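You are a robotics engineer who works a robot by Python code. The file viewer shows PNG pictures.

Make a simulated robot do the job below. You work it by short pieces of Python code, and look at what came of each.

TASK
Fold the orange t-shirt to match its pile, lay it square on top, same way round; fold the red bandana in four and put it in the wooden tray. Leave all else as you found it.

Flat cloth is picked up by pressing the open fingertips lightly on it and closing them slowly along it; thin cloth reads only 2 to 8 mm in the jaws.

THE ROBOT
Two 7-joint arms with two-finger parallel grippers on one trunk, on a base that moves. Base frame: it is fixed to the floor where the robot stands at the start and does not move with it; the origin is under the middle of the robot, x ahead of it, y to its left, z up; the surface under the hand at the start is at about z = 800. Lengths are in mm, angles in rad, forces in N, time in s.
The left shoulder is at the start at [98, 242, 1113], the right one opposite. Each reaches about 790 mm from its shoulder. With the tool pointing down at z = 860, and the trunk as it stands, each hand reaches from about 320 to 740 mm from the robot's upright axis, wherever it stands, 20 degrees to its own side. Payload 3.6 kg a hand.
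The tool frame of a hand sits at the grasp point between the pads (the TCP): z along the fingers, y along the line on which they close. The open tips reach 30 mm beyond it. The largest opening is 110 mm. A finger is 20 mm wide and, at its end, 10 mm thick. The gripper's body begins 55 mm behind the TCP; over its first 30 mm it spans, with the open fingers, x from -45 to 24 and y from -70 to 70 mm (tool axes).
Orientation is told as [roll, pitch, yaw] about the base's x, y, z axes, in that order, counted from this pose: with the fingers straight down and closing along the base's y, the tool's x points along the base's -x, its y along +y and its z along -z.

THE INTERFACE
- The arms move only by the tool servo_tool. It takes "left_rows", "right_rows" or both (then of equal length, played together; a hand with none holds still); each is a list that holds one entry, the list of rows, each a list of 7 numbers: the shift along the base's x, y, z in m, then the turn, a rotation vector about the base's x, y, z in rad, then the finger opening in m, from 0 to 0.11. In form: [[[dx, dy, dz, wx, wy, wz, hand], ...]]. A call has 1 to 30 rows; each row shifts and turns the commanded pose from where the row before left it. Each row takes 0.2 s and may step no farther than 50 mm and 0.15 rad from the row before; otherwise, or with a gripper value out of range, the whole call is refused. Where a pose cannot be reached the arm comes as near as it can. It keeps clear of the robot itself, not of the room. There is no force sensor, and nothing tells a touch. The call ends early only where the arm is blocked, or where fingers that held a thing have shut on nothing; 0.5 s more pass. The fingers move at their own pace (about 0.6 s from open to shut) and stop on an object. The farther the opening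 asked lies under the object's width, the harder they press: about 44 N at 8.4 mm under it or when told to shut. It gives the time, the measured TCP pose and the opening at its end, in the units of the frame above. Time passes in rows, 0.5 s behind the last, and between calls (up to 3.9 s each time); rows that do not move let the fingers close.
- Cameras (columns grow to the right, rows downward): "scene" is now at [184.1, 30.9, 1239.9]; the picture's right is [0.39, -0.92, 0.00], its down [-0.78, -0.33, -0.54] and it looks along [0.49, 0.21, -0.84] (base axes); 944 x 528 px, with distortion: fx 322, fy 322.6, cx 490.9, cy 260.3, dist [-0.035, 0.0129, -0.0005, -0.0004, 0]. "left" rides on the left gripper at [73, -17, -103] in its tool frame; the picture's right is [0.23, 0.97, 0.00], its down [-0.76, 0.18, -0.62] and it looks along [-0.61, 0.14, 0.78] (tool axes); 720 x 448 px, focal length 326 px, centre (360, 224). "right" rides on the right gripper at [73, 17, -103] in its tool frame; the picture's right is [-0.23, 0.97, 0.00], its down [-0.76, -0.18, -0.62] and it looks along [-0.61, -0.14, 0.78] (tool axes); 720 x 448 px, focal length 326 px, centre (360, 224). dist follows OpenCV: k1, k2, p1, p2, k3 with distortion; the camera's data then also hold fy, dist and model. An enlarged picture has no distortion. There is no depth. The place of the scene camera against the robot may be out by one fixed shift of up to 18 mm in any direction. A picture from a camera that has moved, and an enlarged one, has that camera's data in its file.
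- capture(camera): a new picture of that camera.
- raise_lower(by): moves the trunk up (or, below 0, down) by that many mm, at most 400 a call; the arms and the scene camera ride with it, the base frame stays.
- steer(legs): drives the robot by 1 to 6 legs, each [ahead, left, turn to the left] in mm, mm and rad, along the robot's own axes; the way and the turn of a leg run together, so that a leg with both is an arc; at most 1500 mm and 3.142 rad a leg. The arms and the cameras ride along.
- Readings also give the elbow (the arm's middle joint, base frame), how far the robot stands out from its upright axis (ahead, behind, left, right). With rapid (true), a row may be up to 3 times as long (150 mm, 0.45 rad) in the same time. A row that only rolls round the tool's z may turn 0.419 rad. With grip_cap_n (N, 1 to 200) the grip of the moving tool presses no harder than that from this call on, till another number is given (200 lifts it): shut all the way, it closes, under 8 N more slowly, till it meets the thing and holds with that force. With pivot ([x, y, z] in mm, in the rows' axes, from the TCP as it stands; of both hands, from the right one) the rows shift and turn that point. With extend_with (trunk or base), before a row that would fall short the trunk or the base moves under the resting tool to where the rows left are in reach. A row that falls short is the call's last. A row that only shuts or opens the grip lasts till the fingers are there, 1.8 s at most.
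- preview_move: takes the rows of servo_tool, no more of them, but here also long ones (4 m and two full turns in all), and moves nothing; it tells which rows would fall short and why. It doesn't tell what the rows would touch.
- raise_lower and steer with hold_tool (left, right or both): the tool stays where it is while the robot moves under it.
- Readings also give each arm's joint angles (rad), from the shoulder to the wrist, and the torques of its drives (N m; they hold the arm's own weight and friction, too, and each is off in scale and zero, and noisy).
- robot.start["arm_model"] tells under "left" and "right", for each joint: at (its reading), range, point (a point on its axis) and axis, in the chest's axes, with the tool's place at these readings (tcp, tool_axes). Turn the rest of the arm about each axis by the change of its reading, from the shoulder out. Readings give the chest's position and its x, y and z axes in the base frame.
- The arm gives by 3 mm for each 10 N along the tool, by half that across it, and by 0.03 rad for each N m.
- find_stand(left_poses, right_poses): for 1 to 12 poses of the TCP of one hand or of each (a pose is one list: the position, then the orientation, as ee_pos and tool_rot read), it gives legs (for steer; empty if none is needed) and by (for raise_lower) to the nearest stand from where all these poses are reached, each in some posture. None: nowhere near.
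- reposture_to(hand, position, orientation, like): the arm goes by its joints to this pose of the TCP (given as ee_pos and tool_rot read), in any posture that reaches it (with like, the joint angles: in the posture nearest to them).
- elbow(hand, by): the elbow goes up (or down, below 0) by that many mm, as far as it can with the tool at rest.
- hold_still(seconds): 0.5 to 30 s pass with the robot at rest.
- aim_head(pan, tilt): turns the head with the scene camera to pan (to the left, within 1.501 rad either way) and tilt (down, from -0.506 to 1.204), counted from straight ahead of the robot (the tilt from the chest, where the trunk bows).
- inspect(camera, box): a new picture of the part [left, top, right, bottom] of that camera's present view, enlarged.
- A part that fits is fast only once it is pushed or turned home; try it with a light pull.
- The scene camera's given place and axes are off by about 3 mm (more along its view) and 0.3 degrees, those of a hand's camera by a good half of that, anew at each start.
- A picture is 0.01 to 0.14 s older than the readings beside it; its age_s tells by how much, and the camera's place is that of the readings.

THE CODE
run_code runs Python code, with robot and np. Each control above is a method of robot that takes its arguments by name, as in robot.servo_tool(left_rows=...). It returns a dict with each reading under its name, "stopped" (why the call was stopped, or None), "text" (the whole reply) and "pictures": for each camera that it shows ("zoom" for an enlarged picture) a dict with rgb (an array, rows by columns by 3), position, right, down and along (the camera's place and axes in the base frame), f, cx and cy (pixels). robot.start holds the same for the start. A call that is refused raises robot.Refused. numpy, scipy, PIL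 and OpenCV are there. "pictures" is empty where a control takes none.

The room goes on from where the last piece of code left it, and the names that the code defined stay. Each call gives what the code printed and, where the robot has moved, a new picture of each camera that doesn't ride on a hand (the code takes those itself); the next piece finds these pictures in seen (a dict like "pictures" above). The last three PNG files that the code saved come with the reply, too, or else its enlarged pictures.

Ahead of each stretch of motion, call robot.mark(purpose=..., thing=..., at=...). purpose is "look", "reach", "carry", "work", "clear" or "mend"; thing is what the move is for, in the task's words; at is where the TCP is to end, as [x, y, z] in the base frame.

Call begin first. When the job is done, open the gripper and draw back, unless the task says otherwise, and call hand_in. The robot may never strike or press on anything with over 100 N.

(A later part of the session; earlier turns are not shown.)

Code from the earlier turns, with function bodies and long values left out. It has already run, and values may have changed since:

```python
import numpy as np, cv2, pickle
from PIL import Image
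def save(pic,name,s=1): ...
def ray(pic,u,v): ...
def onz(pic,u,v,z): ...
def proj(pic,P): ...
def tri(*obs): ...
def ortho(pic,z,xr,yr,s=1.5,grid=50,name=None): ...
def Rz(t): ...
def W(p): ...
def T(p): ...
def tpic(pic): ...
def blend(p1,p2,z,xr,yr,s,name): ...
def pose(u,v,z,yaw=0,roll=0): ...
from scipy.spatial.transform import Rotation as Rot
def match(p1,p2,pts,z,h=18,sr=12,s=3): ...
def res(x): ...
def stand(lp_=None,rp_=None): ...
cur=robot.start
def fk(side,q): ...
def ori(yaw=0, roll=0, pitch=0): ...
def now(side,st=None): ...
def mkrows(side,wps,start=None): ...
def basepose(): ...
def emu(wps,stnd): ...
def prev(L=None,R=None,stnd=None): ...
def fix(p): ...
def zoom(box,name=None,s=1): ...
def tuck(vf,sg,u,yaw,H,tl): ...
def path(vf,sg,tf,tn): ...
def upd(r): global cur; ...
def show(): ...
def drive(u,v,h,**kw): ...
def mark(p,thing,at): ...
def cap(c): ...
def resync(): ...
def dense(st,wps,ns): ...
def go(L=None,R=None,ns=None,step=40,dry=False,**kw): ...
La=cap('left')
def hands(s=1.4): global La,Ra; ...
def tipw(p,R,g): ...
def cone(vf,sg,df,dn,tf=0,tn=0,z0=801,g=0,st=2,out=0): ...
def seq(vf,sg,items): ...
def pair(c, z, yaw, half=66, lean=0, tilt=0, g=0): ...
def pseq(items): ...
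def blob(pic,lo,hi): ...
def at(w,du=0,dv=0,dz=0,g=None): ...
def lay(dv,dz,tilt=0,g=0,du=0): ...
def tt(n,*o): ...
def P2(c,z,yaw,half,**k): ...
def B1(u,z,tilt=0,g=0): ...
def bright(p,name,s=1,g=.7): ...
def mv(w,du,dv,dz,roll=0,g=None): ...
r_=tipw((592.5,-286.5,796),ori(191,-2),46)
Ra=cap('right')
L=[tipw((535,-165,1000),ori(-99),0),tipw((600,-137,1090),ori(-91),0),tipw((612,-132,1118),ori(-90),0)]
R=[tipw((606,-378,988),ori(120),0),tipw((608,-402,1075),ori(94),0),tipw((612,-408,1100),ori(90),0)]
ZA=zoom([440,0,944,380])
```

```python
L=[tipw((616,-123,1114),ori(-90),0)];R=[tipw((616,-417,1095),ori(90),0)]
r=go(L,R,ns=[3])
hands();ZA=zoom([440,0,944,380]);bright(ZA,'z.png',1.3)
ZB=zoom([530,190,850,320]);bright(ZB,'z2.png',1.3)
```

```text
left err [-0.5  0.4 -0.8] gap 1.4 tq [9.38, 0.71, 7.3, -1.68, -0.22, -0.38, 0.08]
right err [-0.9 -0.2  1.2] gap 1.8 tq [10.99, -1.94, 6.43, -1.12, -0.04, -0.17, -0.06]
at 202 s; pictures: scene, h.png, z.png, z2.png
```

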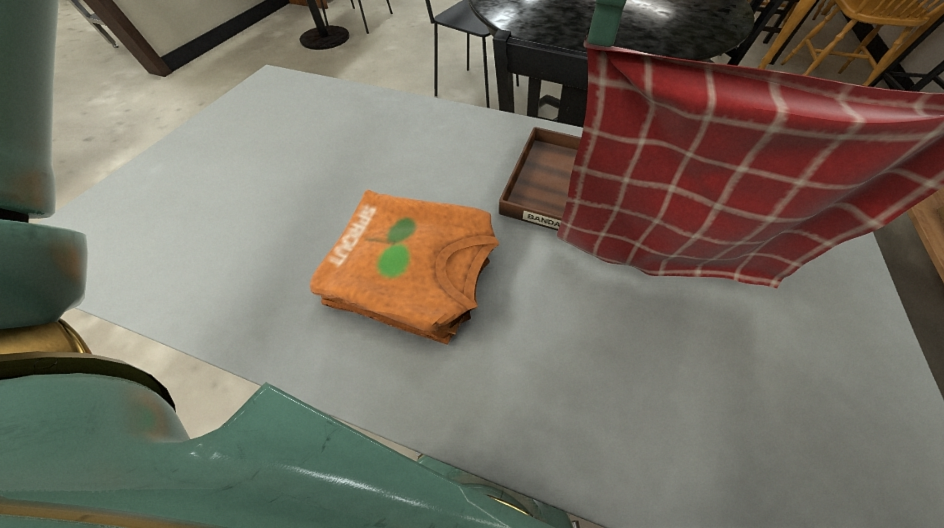

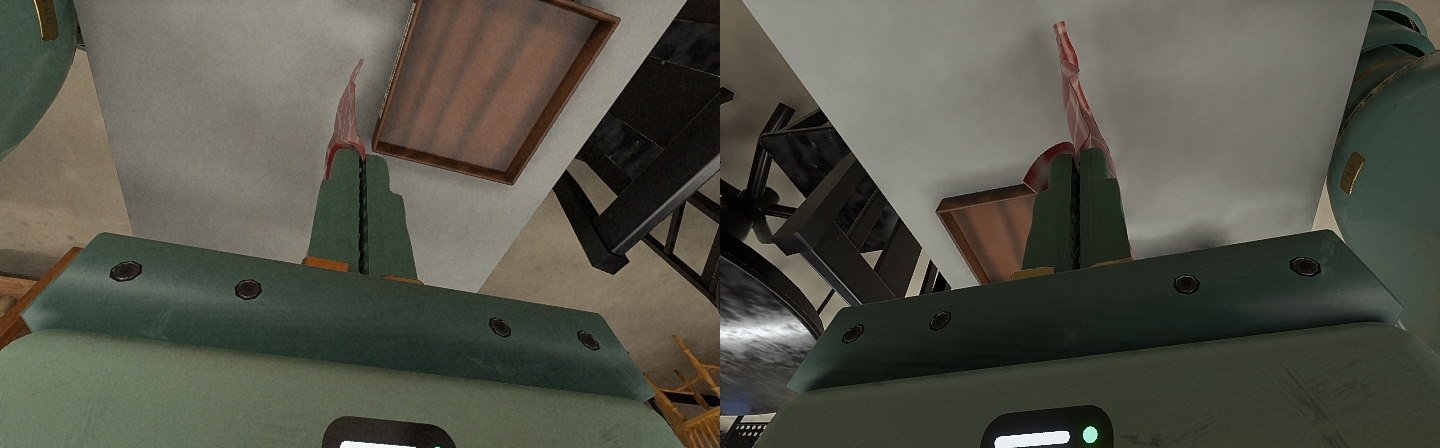

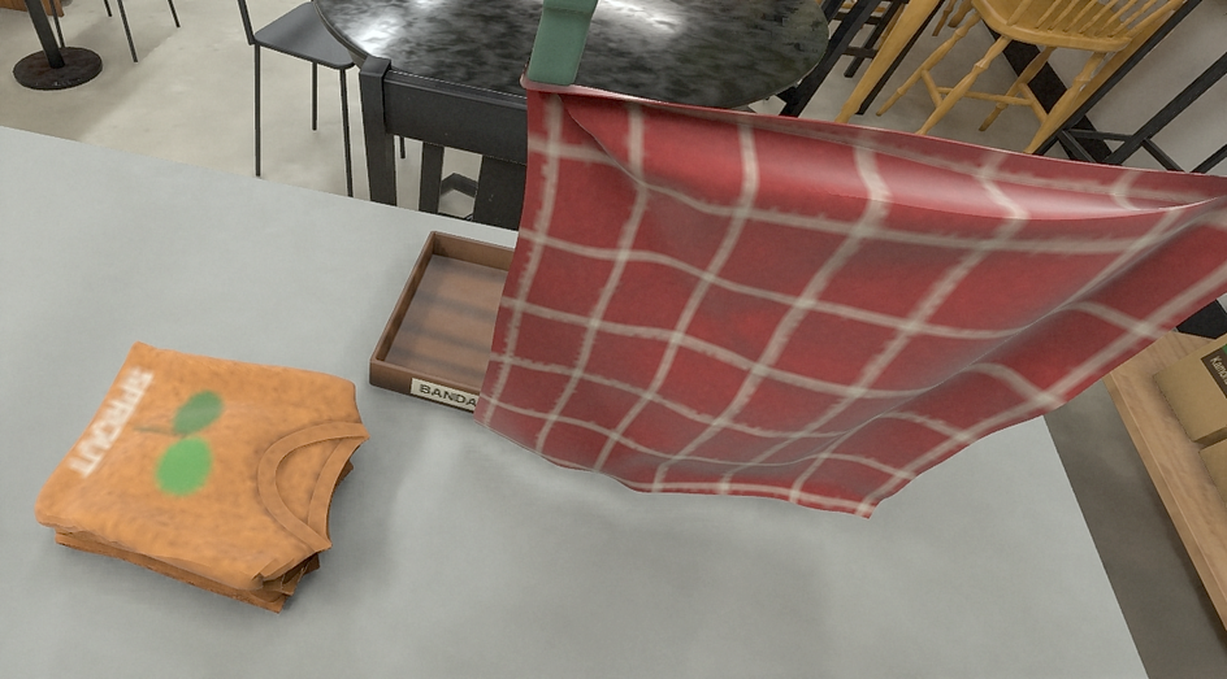

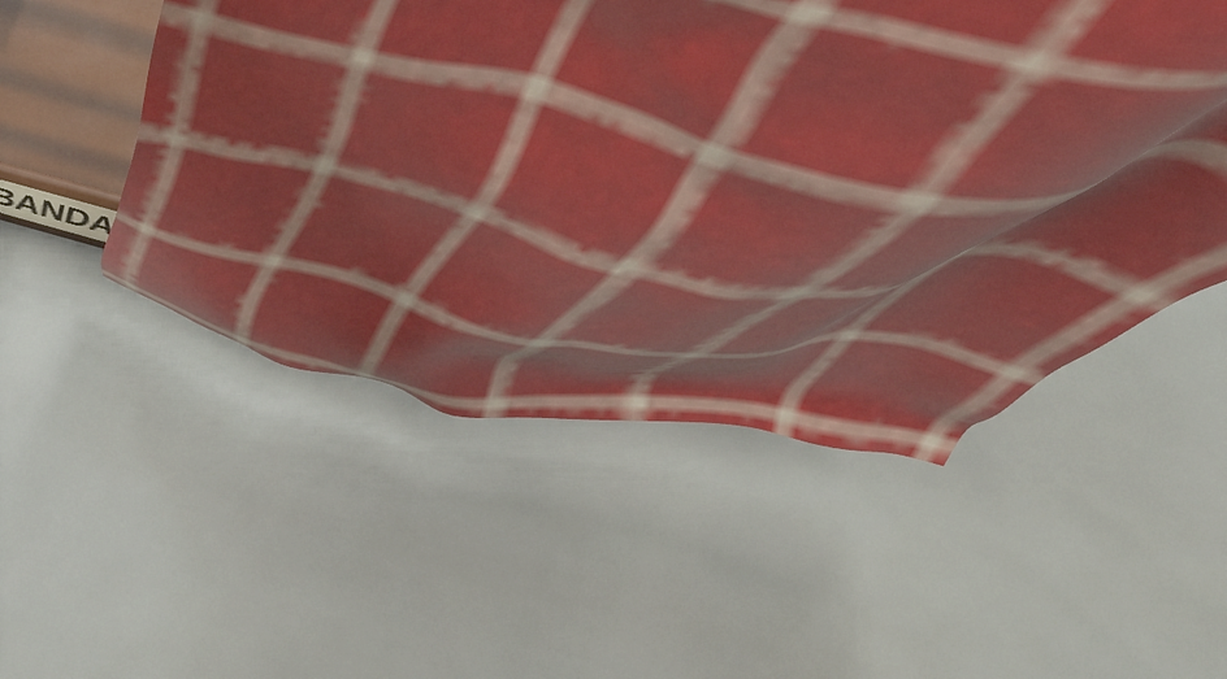

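```python
tt('low left',(ZB,103/1.3,272/1.3),(La,362,58));tt('low right',(ZB,944/1.3,465/1.3),(Ra,334,24))
bright(robot.inspect(camera='right',box=[260,0,460,220])['pictures']['zoom'],'zr.png',1.5)
bright(robot.inspect(camera='left',box=[260,30,460,230])['pictures']['zoom'],'zl.png',1.5)
```

```text
low left [ 623. -138.  826.] [5.0, 5.0]
low right [ 631. -452.  840.] [5.4, 5.4]
at 202 s; pictures: zr.png, zl.png
```

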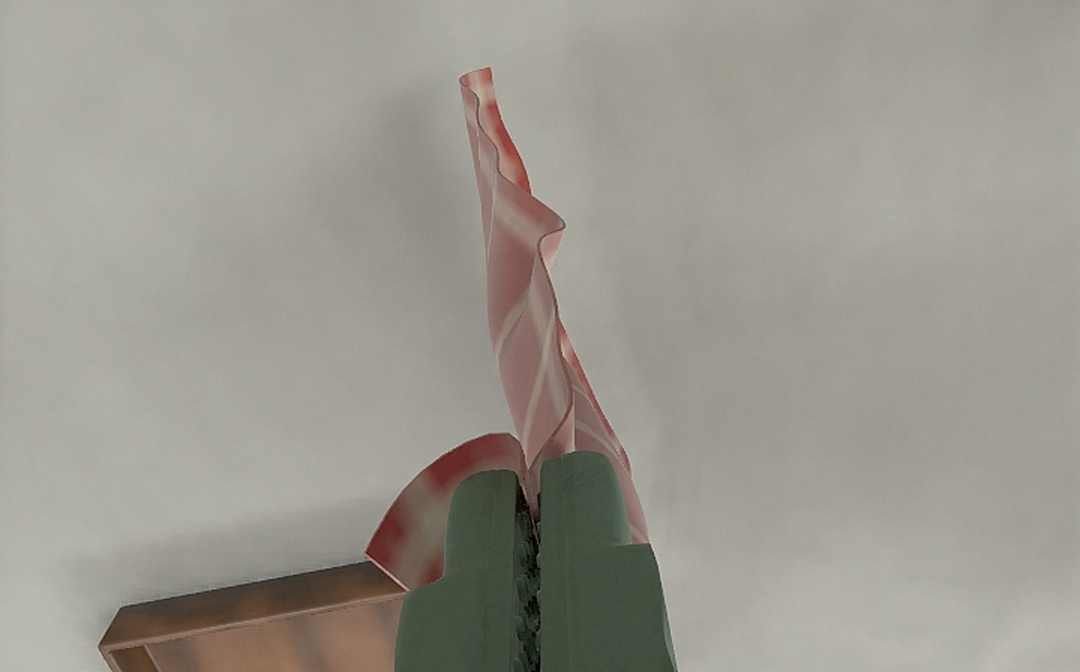

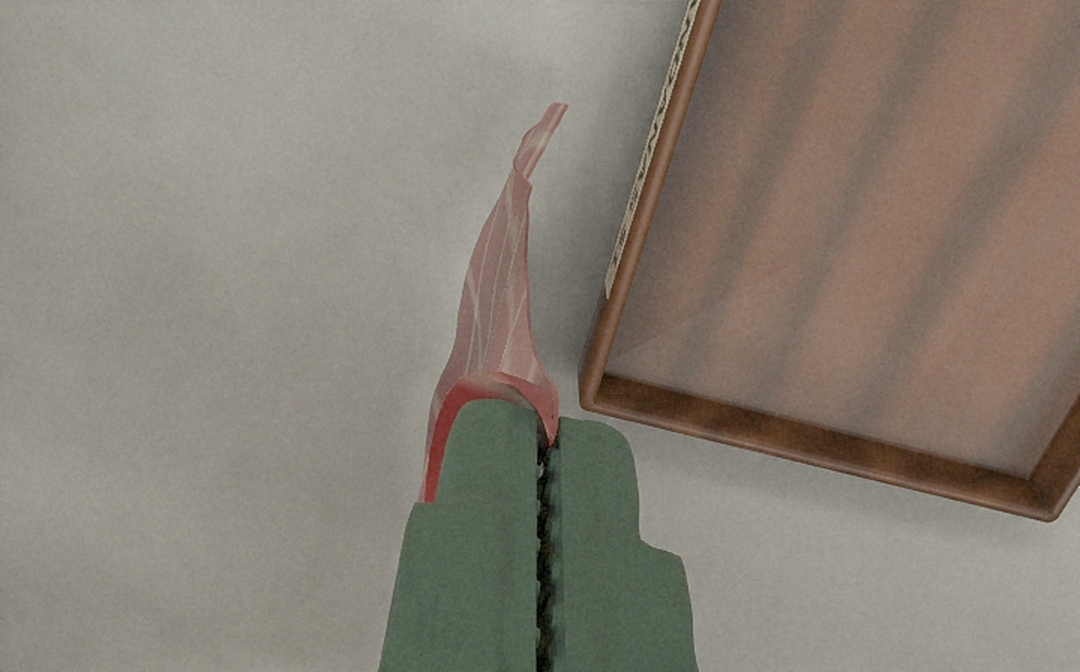

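```python
def DF(u,h,tilt=0,du=0,dh=-35,g=0,dv=0):
    Q=Rot.from_euler('y',-tilt,degrees=True).as_matrix()
    return tipw((u,-124+dv,801+h),Q@ori(-90),g),tipw((u+du,-416.5+dv,801+h+dh),Q@ori(90),g)
w=[DF(620,300),DF(610,280),DF(560,234),DF(510,184),DF(470,142)]
L=[x[0] for x in w];R=[x[1] for x in w]
go(L,R,dry=True)
mark('work','red bandana',L[-1][0])
r=go(L,R,step=[12,10,17,17,15])
hands()
a=ortho(tpic(La),801,(420,680),(-300,-60),2.8,grid=25);b=ortho(tpic(Ra),801,(420,680),(-480,-240),2.8,grid=25)
Image.fromarray(np.hstack([a,b])).save('o.png')
```

```text
8 every row is in reach
left err [-0.4  1.   0. ] gap 1.4 tq [7.3, 1.07, 7.52, -0.78, 0.12, -0.43, 0.06]
right err [-0.9  0.3  1.4] gap 1.8 tq [7.72, -1.33, 5.55, -0.23, 0.15, -0.31, -0.1]
at 206 s; pictures: scene, h.png, o.png
```

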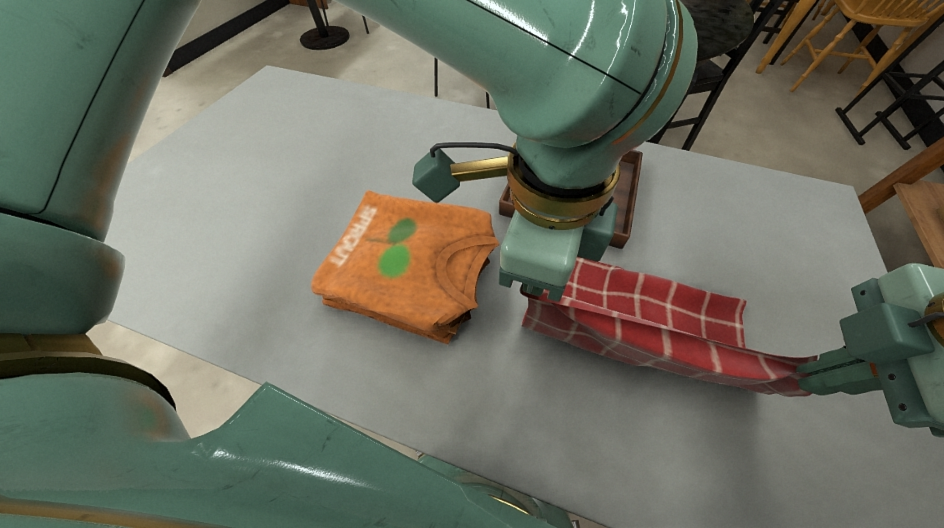

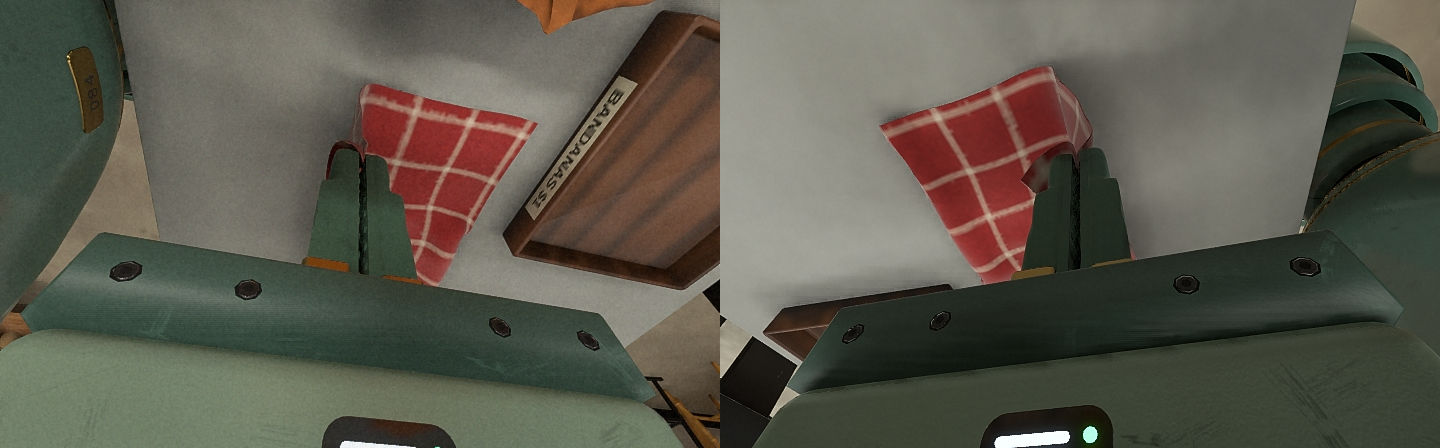

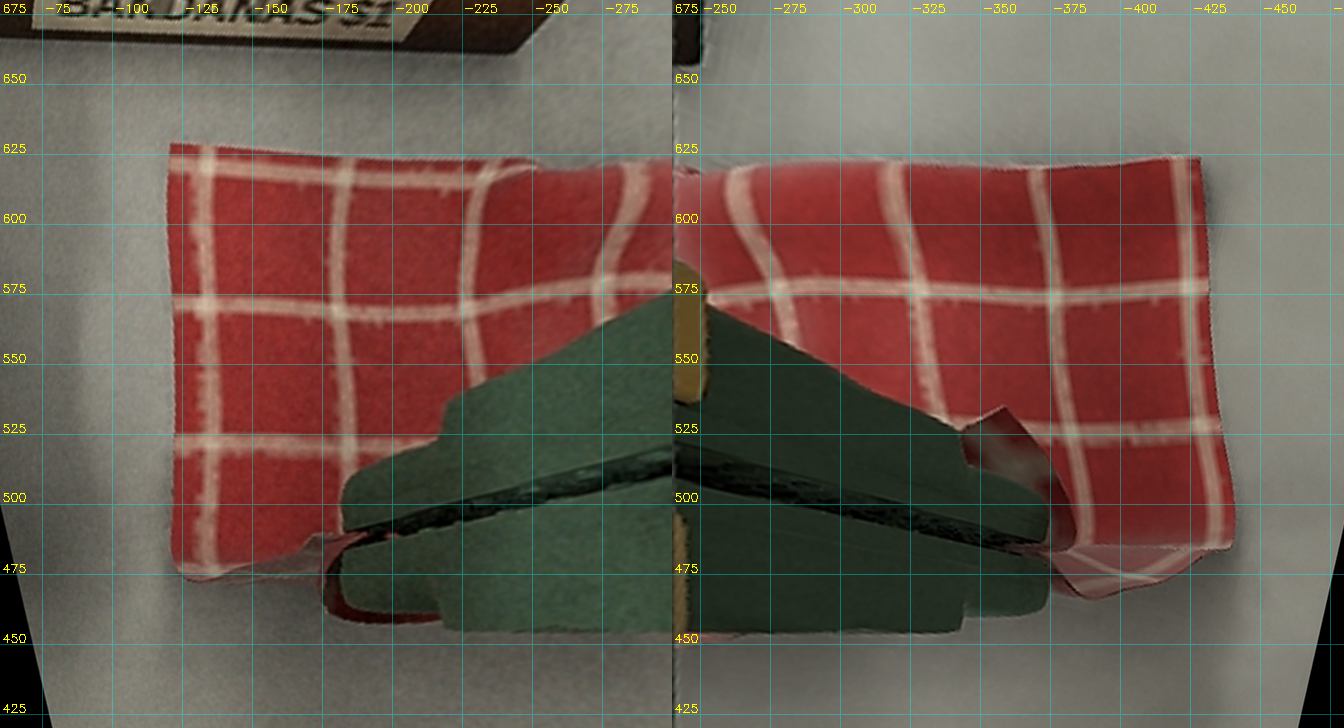

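```python
bright(robot.inspect(camera='right',box=[140,90,320,290])['pictures']['zoom'],'zr.png',1.6)
bright(robot.inspect(camera='left',box=[400,110,560,295])['pictures']['zoom'],'zl.png',1.6)
bright(zoom([570,240,770,360]),'z.png',1.3)
```

```text
at 206 s; pictures: zr.png, zl.png, z.png
```

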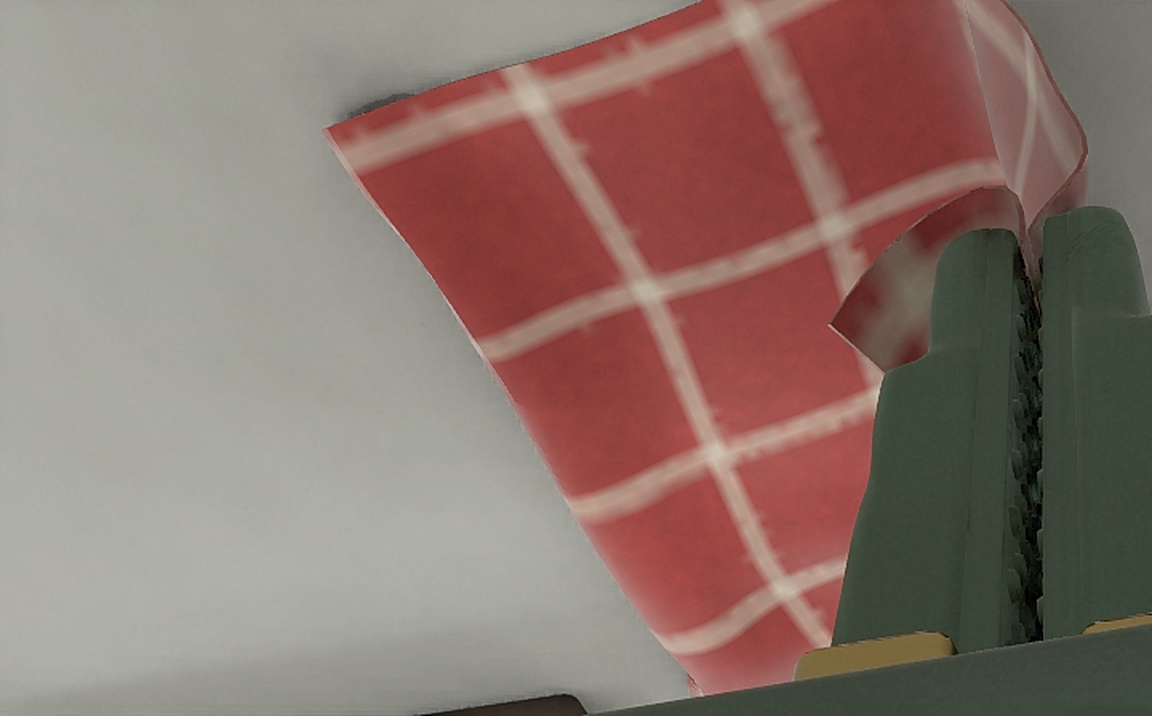

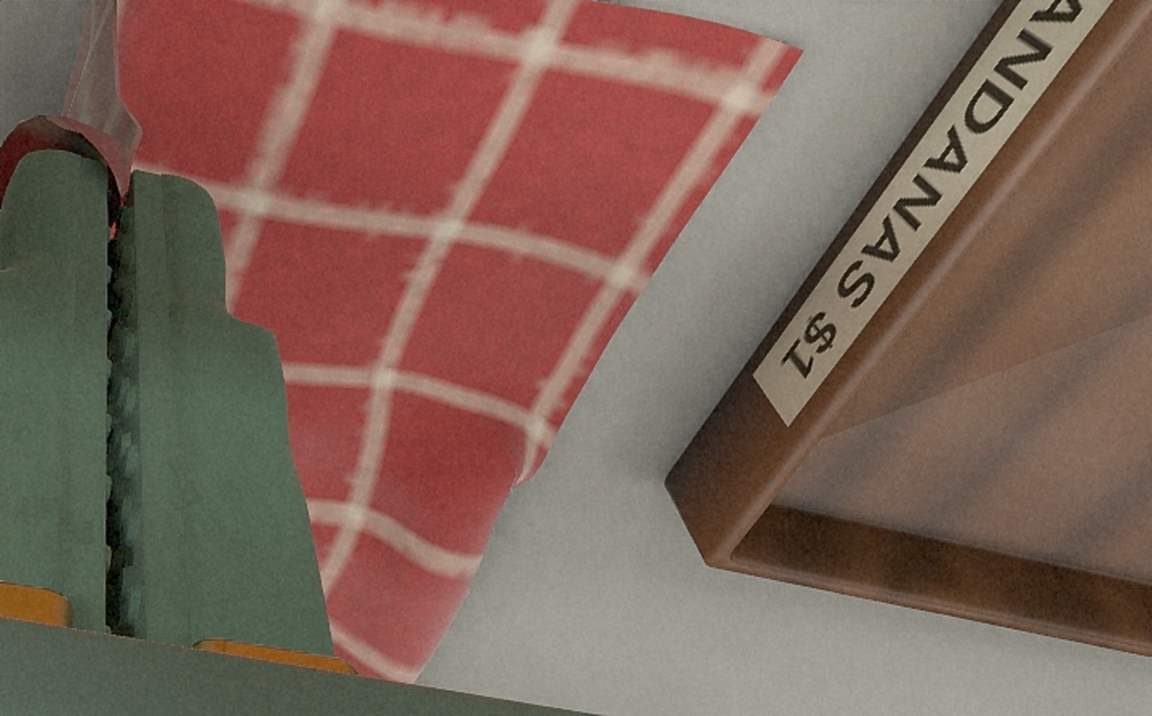

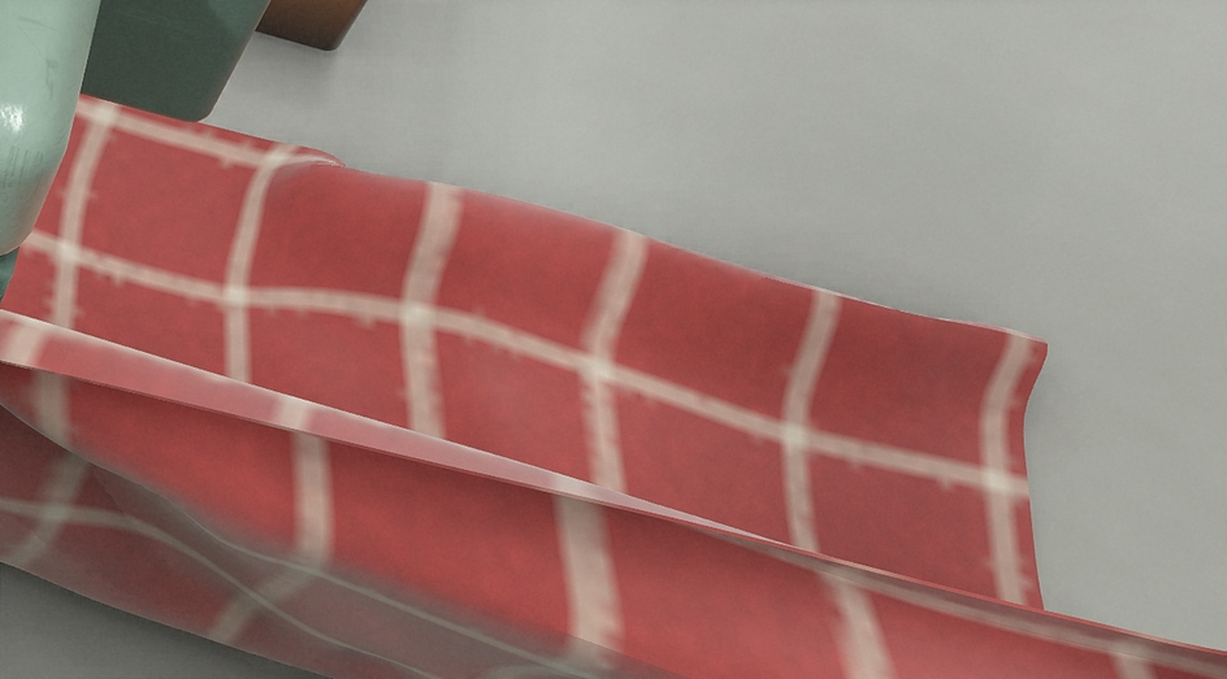

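```python
w=[DF(452,160,-8),DF(436,178,-14)]
L=[x[0] for x in w];R=[x[1] for x in w]
w2=[DF(442,138,-16),DF(500,85,-18,du=-10,dh=-25)]
p_=prev(L+[x[0] for x in w2],R+[x[1] for x in w2])['text'];print(p_)
if p_.startswith('every'):
    mark('work','red bandana',L[-1][0])
    r=go(L,R,step=9)
    hands();ZA=zoom([540,230,800,400]);bright(ZA,'z.png',1.3)
    a=ortho(tpic(La),801,(420,680),(-300,-60),2.8,grid=25);b=ortho(tpic(Ra),801,(420,680),(-480,-240),2.8,grid=25)
    Image.fromarray(np.hstack([a,b])).save('o.png')
```

```text
every row is in reach
left err [-0.1  0.4  0.3] gap 1.4 tq [7.51, 0.25, 7.53, -0.72, 0.33, -0.18, 0.08]
right err [-1.4 -0.3  1. ] gap 1.8 tq [7.65, -1.08, 5.47, -0.19, 0.21, -0.12, -0.09]
at 209 s; pictures: scene, h.png, z.png, o.png
```

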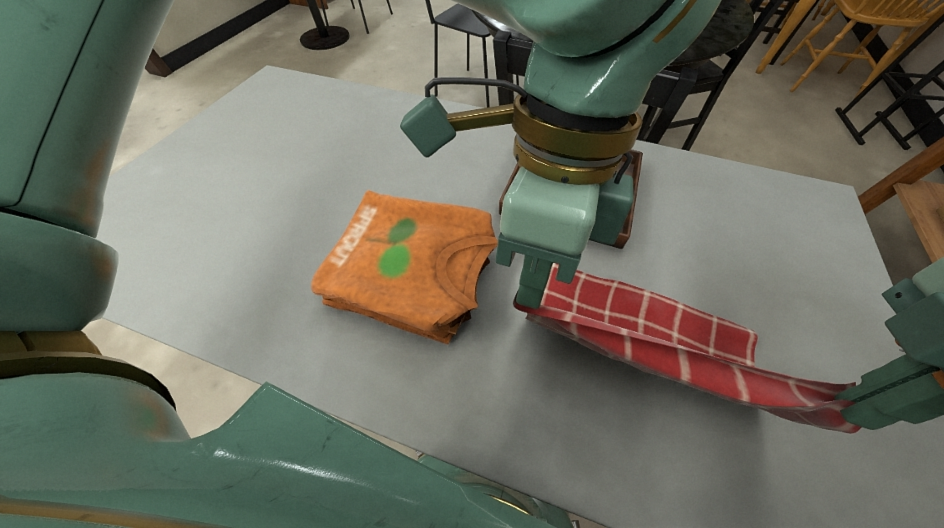

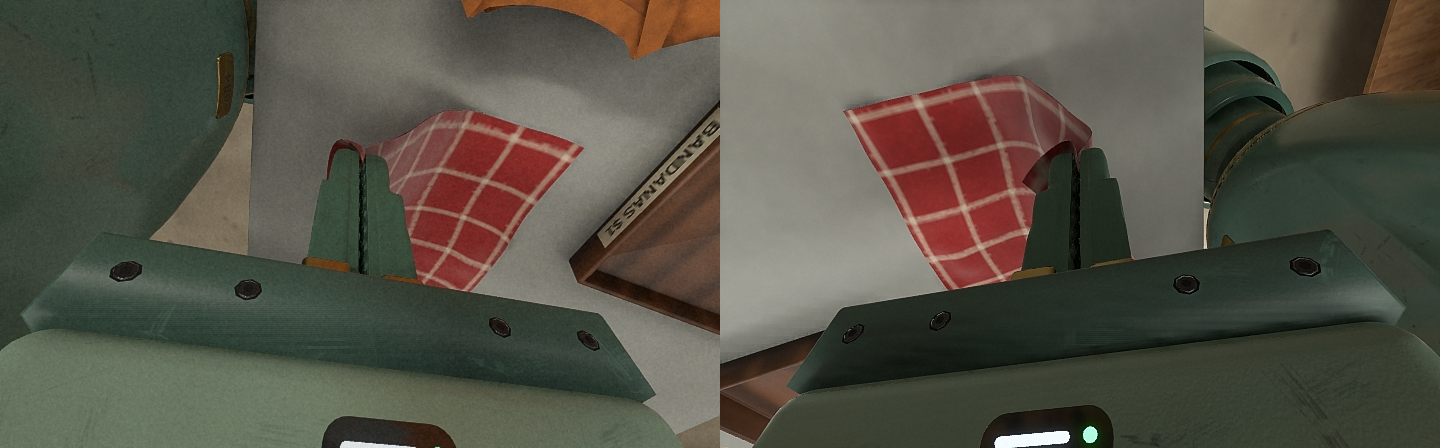

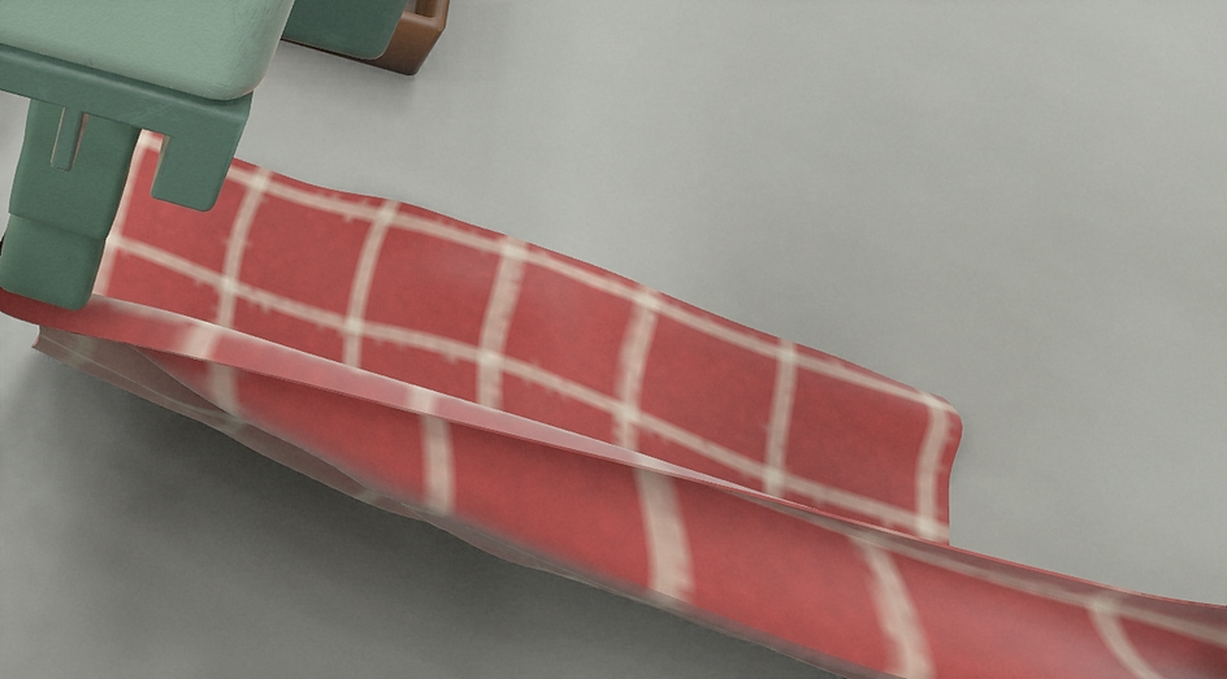

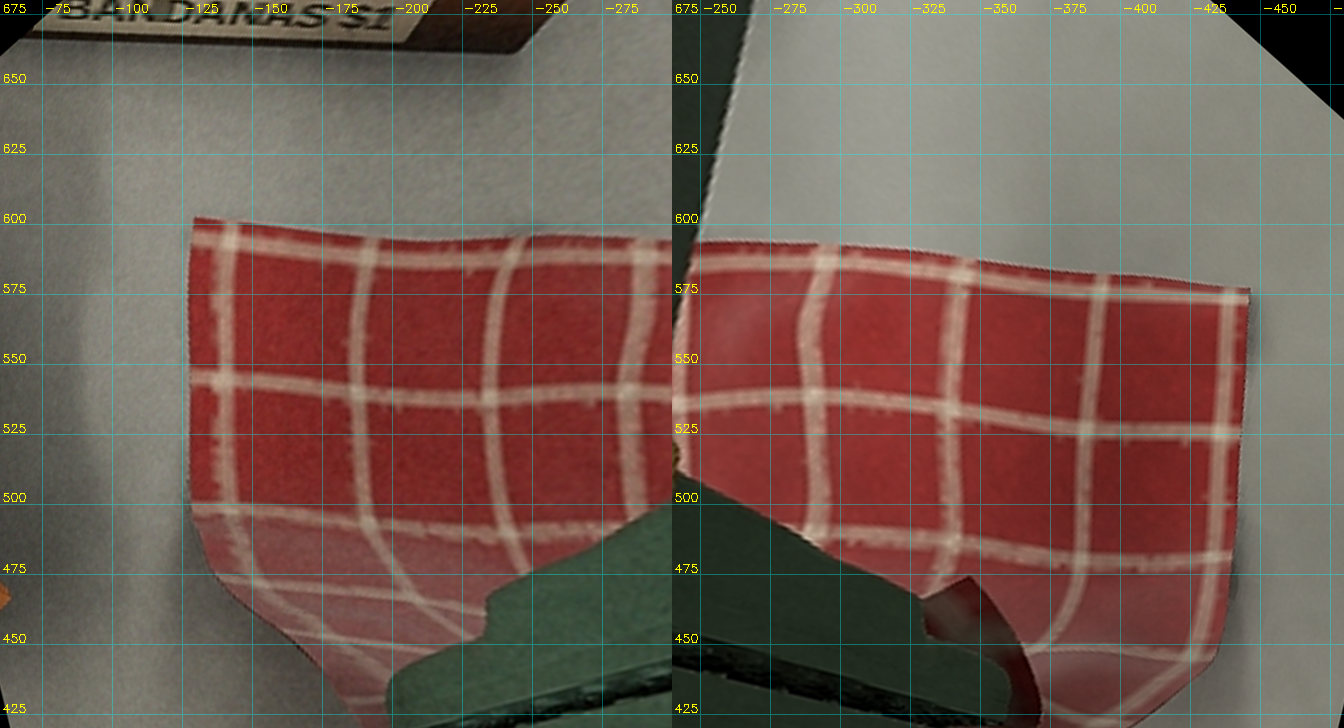

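```python
def DG(ul,hl,ur,hr,tilt,vl=-138,vr=-427,g=0,gr=None,tr=None):
    Y=Rz(np.radians(-3.7));Q=lambda t:Y@Rot.from_euler('y',-t,degrees=True).as_matrix()
    return tipw((ul,vl,801+hl),Q(tilt)@ori(-90),g),tipw((ur,vr,801+hr),Q(tilt if tr is None else tr)@ori(90),g if gr is None else gr)
w=[DG(434,132,421,100,-17,-131,-422),DG(478,98,453,73,-17,-135,-425),DG(524,54,486,38,-15,-137,-426),DG(556,16,505,14,-12)]
L=[x[0] for x in w];R=[x[1] for x in w]
p_=prev(L,R)['text'];print(p_)
if p_.startswith('every'):
    mark('work','red bandana',L[-1][0])
    r=go(L,R,step=[14,15,15,12])
    hands();ZA=zoom([500,230,800,440]);bright(ZA,'z.png',1.3)
    a=ortho(tpic(La),802,(400,660),(-300,-60),2.8,grid=25);b=ortho(tpic(Ra),802,(400,660),(-480,-240),2.8,grid=25)
    Image.fromarray(np.hstack([a,b])).save('o.png')
```

```text
every row is in reach
left err [-0.2  0.7 -0.3] gap 1.4 tq [9.29, -0.25, 8.33, 1.09, 0.0, -0.15, 0.08]
right err [-1.2 -0.8  0.4] gap 1.8 tq [9.33, 0.4, 6.49, 0.85, 0.23, 0.03, -0.12]
at 213 s; pictures: scene, h.png, z.png, o.png
```

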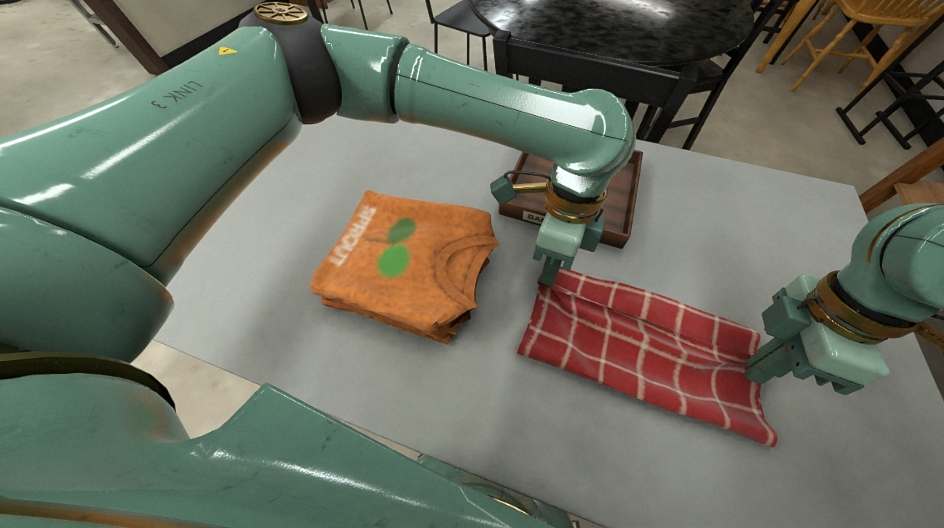

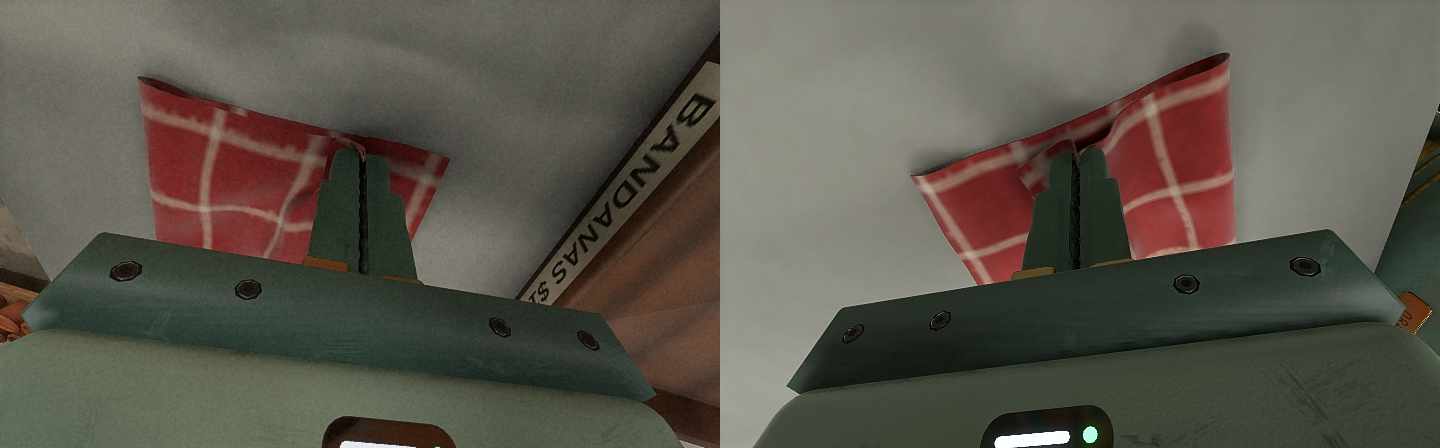

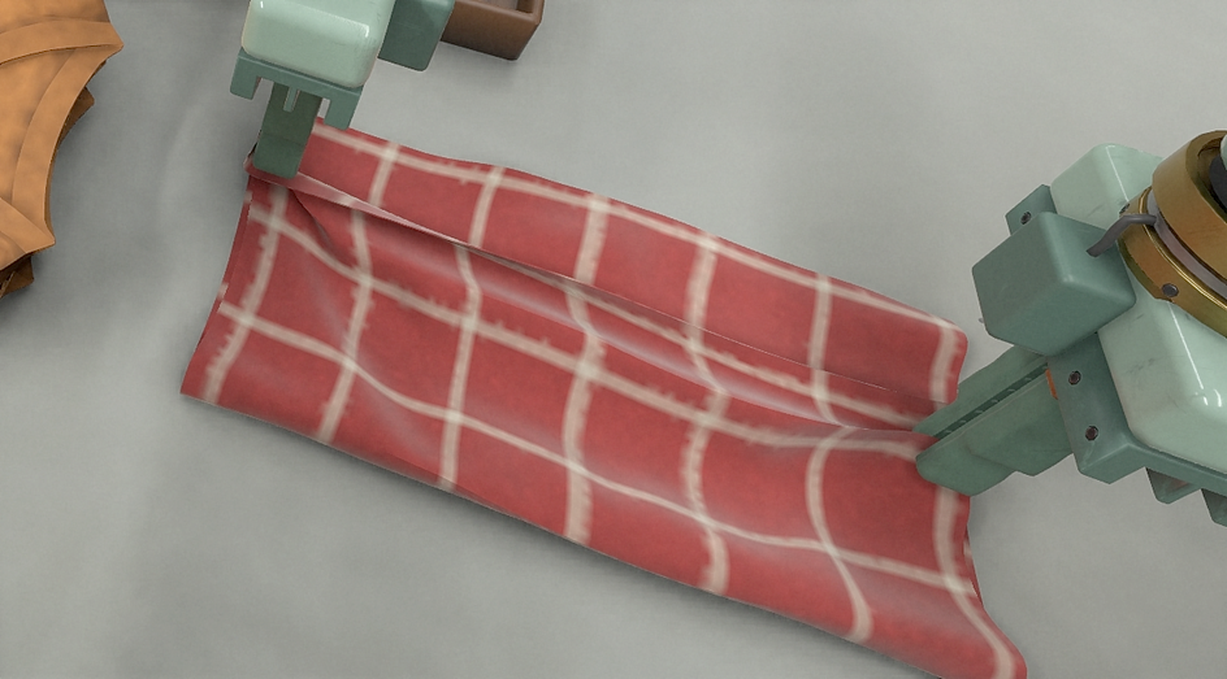

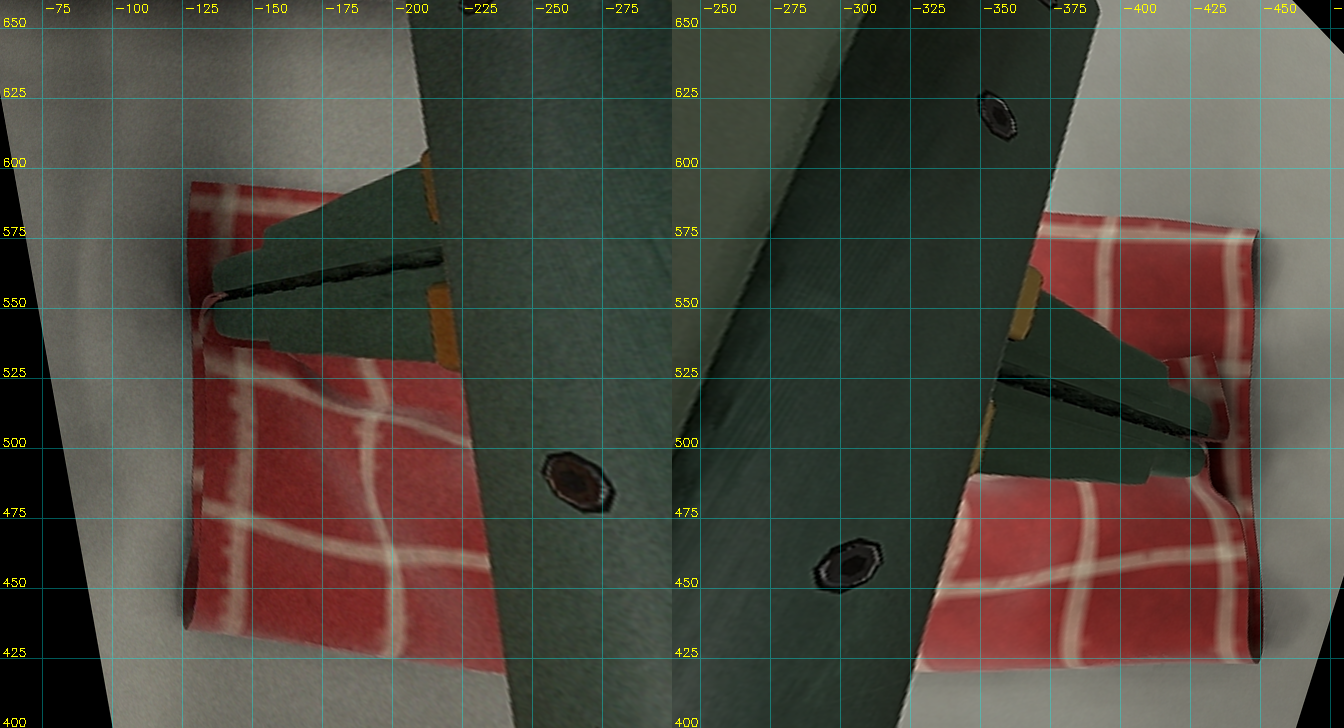

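```python
w=[DG(557,8,509,5,-12,vr=-429,tr=-3),DG(557,7,510,-3.5,-12,vr=-429,tr=0),DG(567,8,531,-3.5,-12,vr=-430.5,g=24,gr=46,tr=0),DG(570,30,532,25,-8,vr=-430.5,g=24,gr=46,tr=0),DG(560,85,532,85,0,vl=-130,vr=-435,g=24,gr=46)]
L=[x[0] for x in w];R=[x[1] for x in w]
mark('clear','red bandana',L[-1][0])
r=go(L,R,ns=[2,2,8,2,3])
hands();ZA=zoom([500,230,800,460]);bright(ZA,'z.png',1.3)
a=ortho(tpic(La),802,(400,660),(-320,-80),2.8,grid=25);b=ortho(tpic(Ra),802,(400,660),(-480,-240),2.8,grid=25)
Image.fromarray(np.hstack([a,b])).save('o.png')
```

```text
left err [-0.3  1.1  0. ] gap 24.1 tq [9.2, -0.3, 8.78, 0.06, -0.02, -0.27, 0.04]
right err [-1.4 -0.4  0.2] gap 45.8 tq [9.19, -0.83, 6.3, 0.14, 0.21, -0.11, -0.09]
at 217 s; pictures: scene, h.png, z.png, o.png
```

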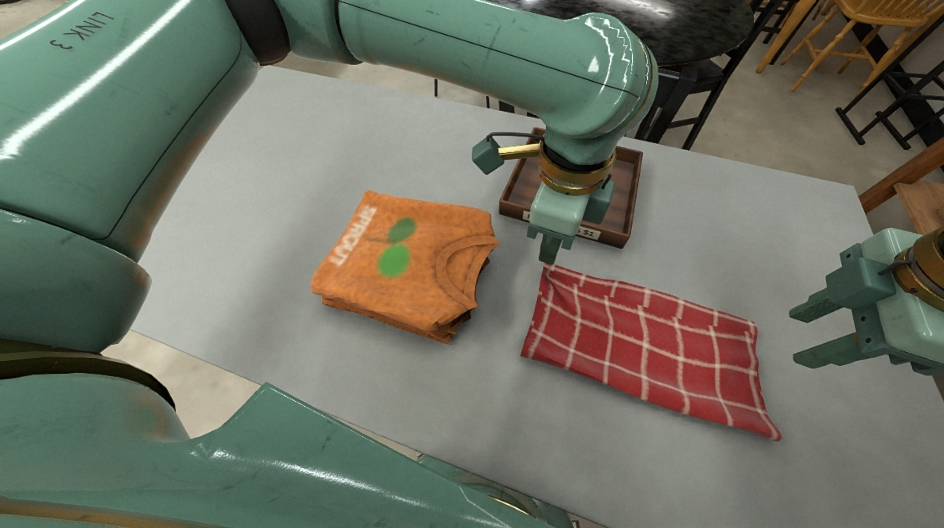

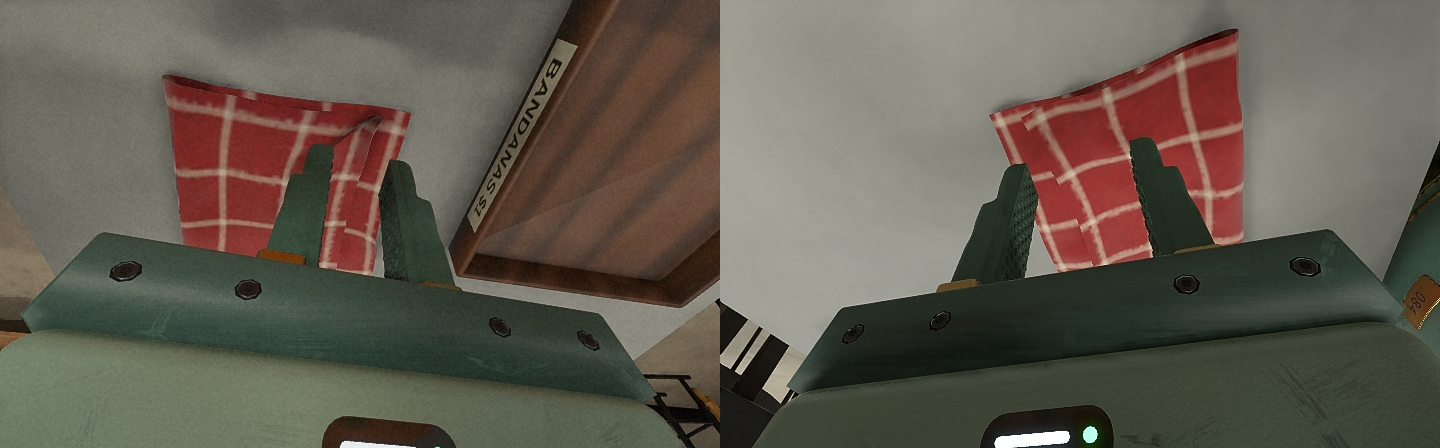

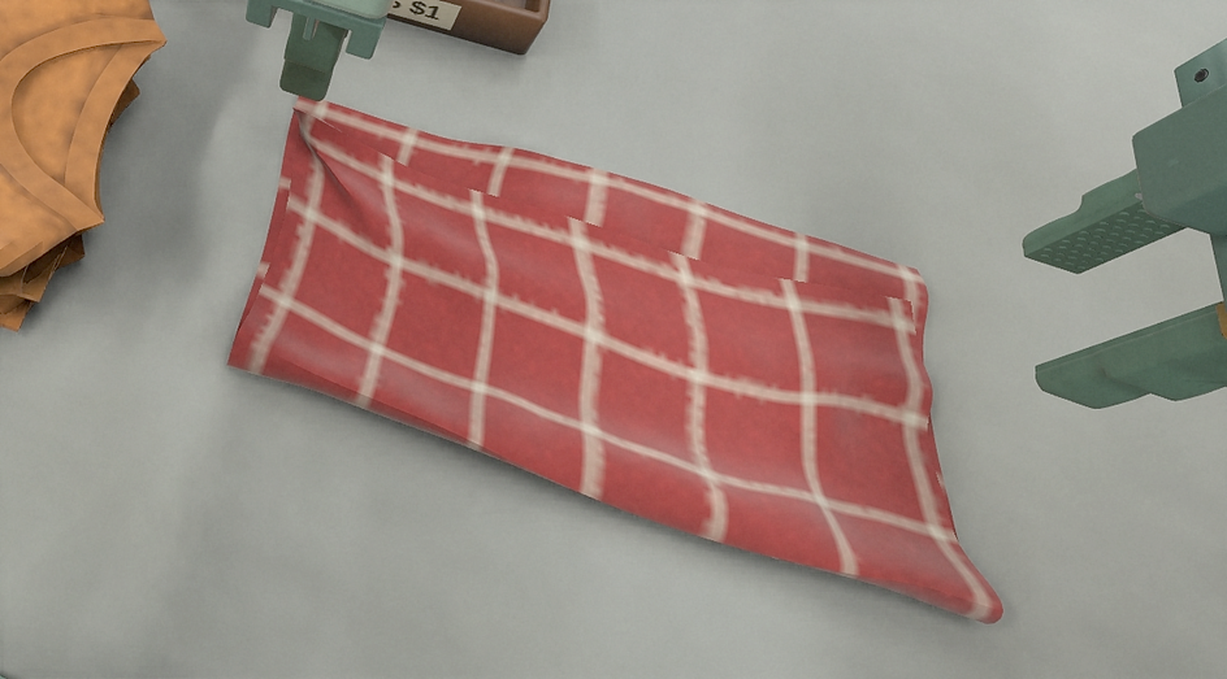

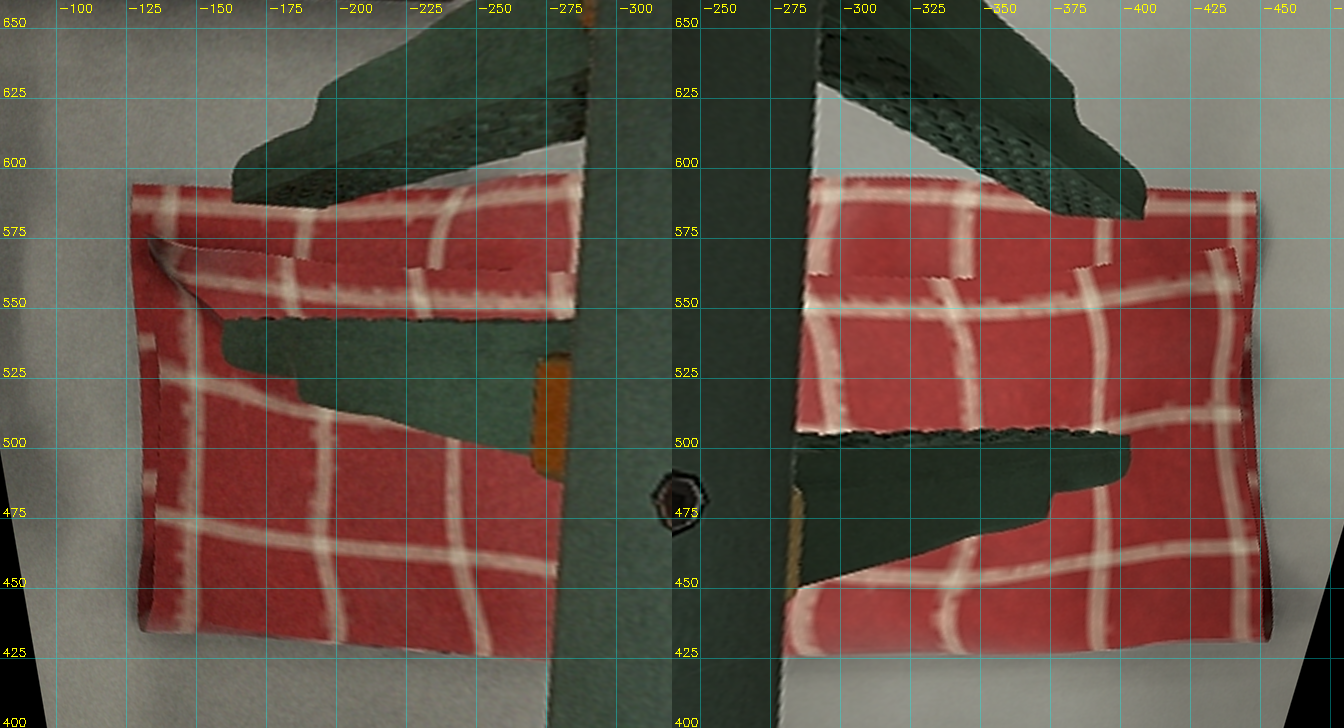

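```python
def SL(u,h,g,ur=None,t=1.0):
    Q=Rot.from_euler('y',t,degrees=True).as_matrix()
    return tipw((u,-220,801+h),Q@ori(-90,-2),g),tipw((u if ur is None else ur,-356,800+h),Q@ori(90,2),g)
l,r_=SL(558,26,50)
print([ (w[1]@[0,25,0]).round(1) for w in (l,r_)],(l[1]@[0,0,100]).round(1),(r_[1]@[0,0,100]).round(1))
```

```text
[array([25. ,  0. , -0.4]), array([-25. ,   0. ,   0.4])] [ 1.7  3.5 99.9] [ 1.7 -3.5 99.9]
at 217 s; pictures: none, as the robot has not moved
```

```python
mark('work','red bandana',l[0])
r=go([l],[r_],step=24)
hands()
a=ortho(tpic(La),802,(400,660),(-320,-80),2.8,grid=25);b=ortho(tpic(Ra),802,(400,660),(-480,-240),2.8,grid=25)
Image.fromarray(np.hstack([a,b])).save('o.png')
```

```text
left err [-1.1  0.2 -0.6] gap 50.0 tq [9.13, 0.13, 9.29, 0.96, -0.19, -0.09, 0.09]
right err [-1.1 -0.4  0.3] gap 49.0 tq [10.81, 0.86, 7.14, 1.16, 0.08, 0.12, -0.1]
at 218 s; pictures: scene, h.png, o.png
```

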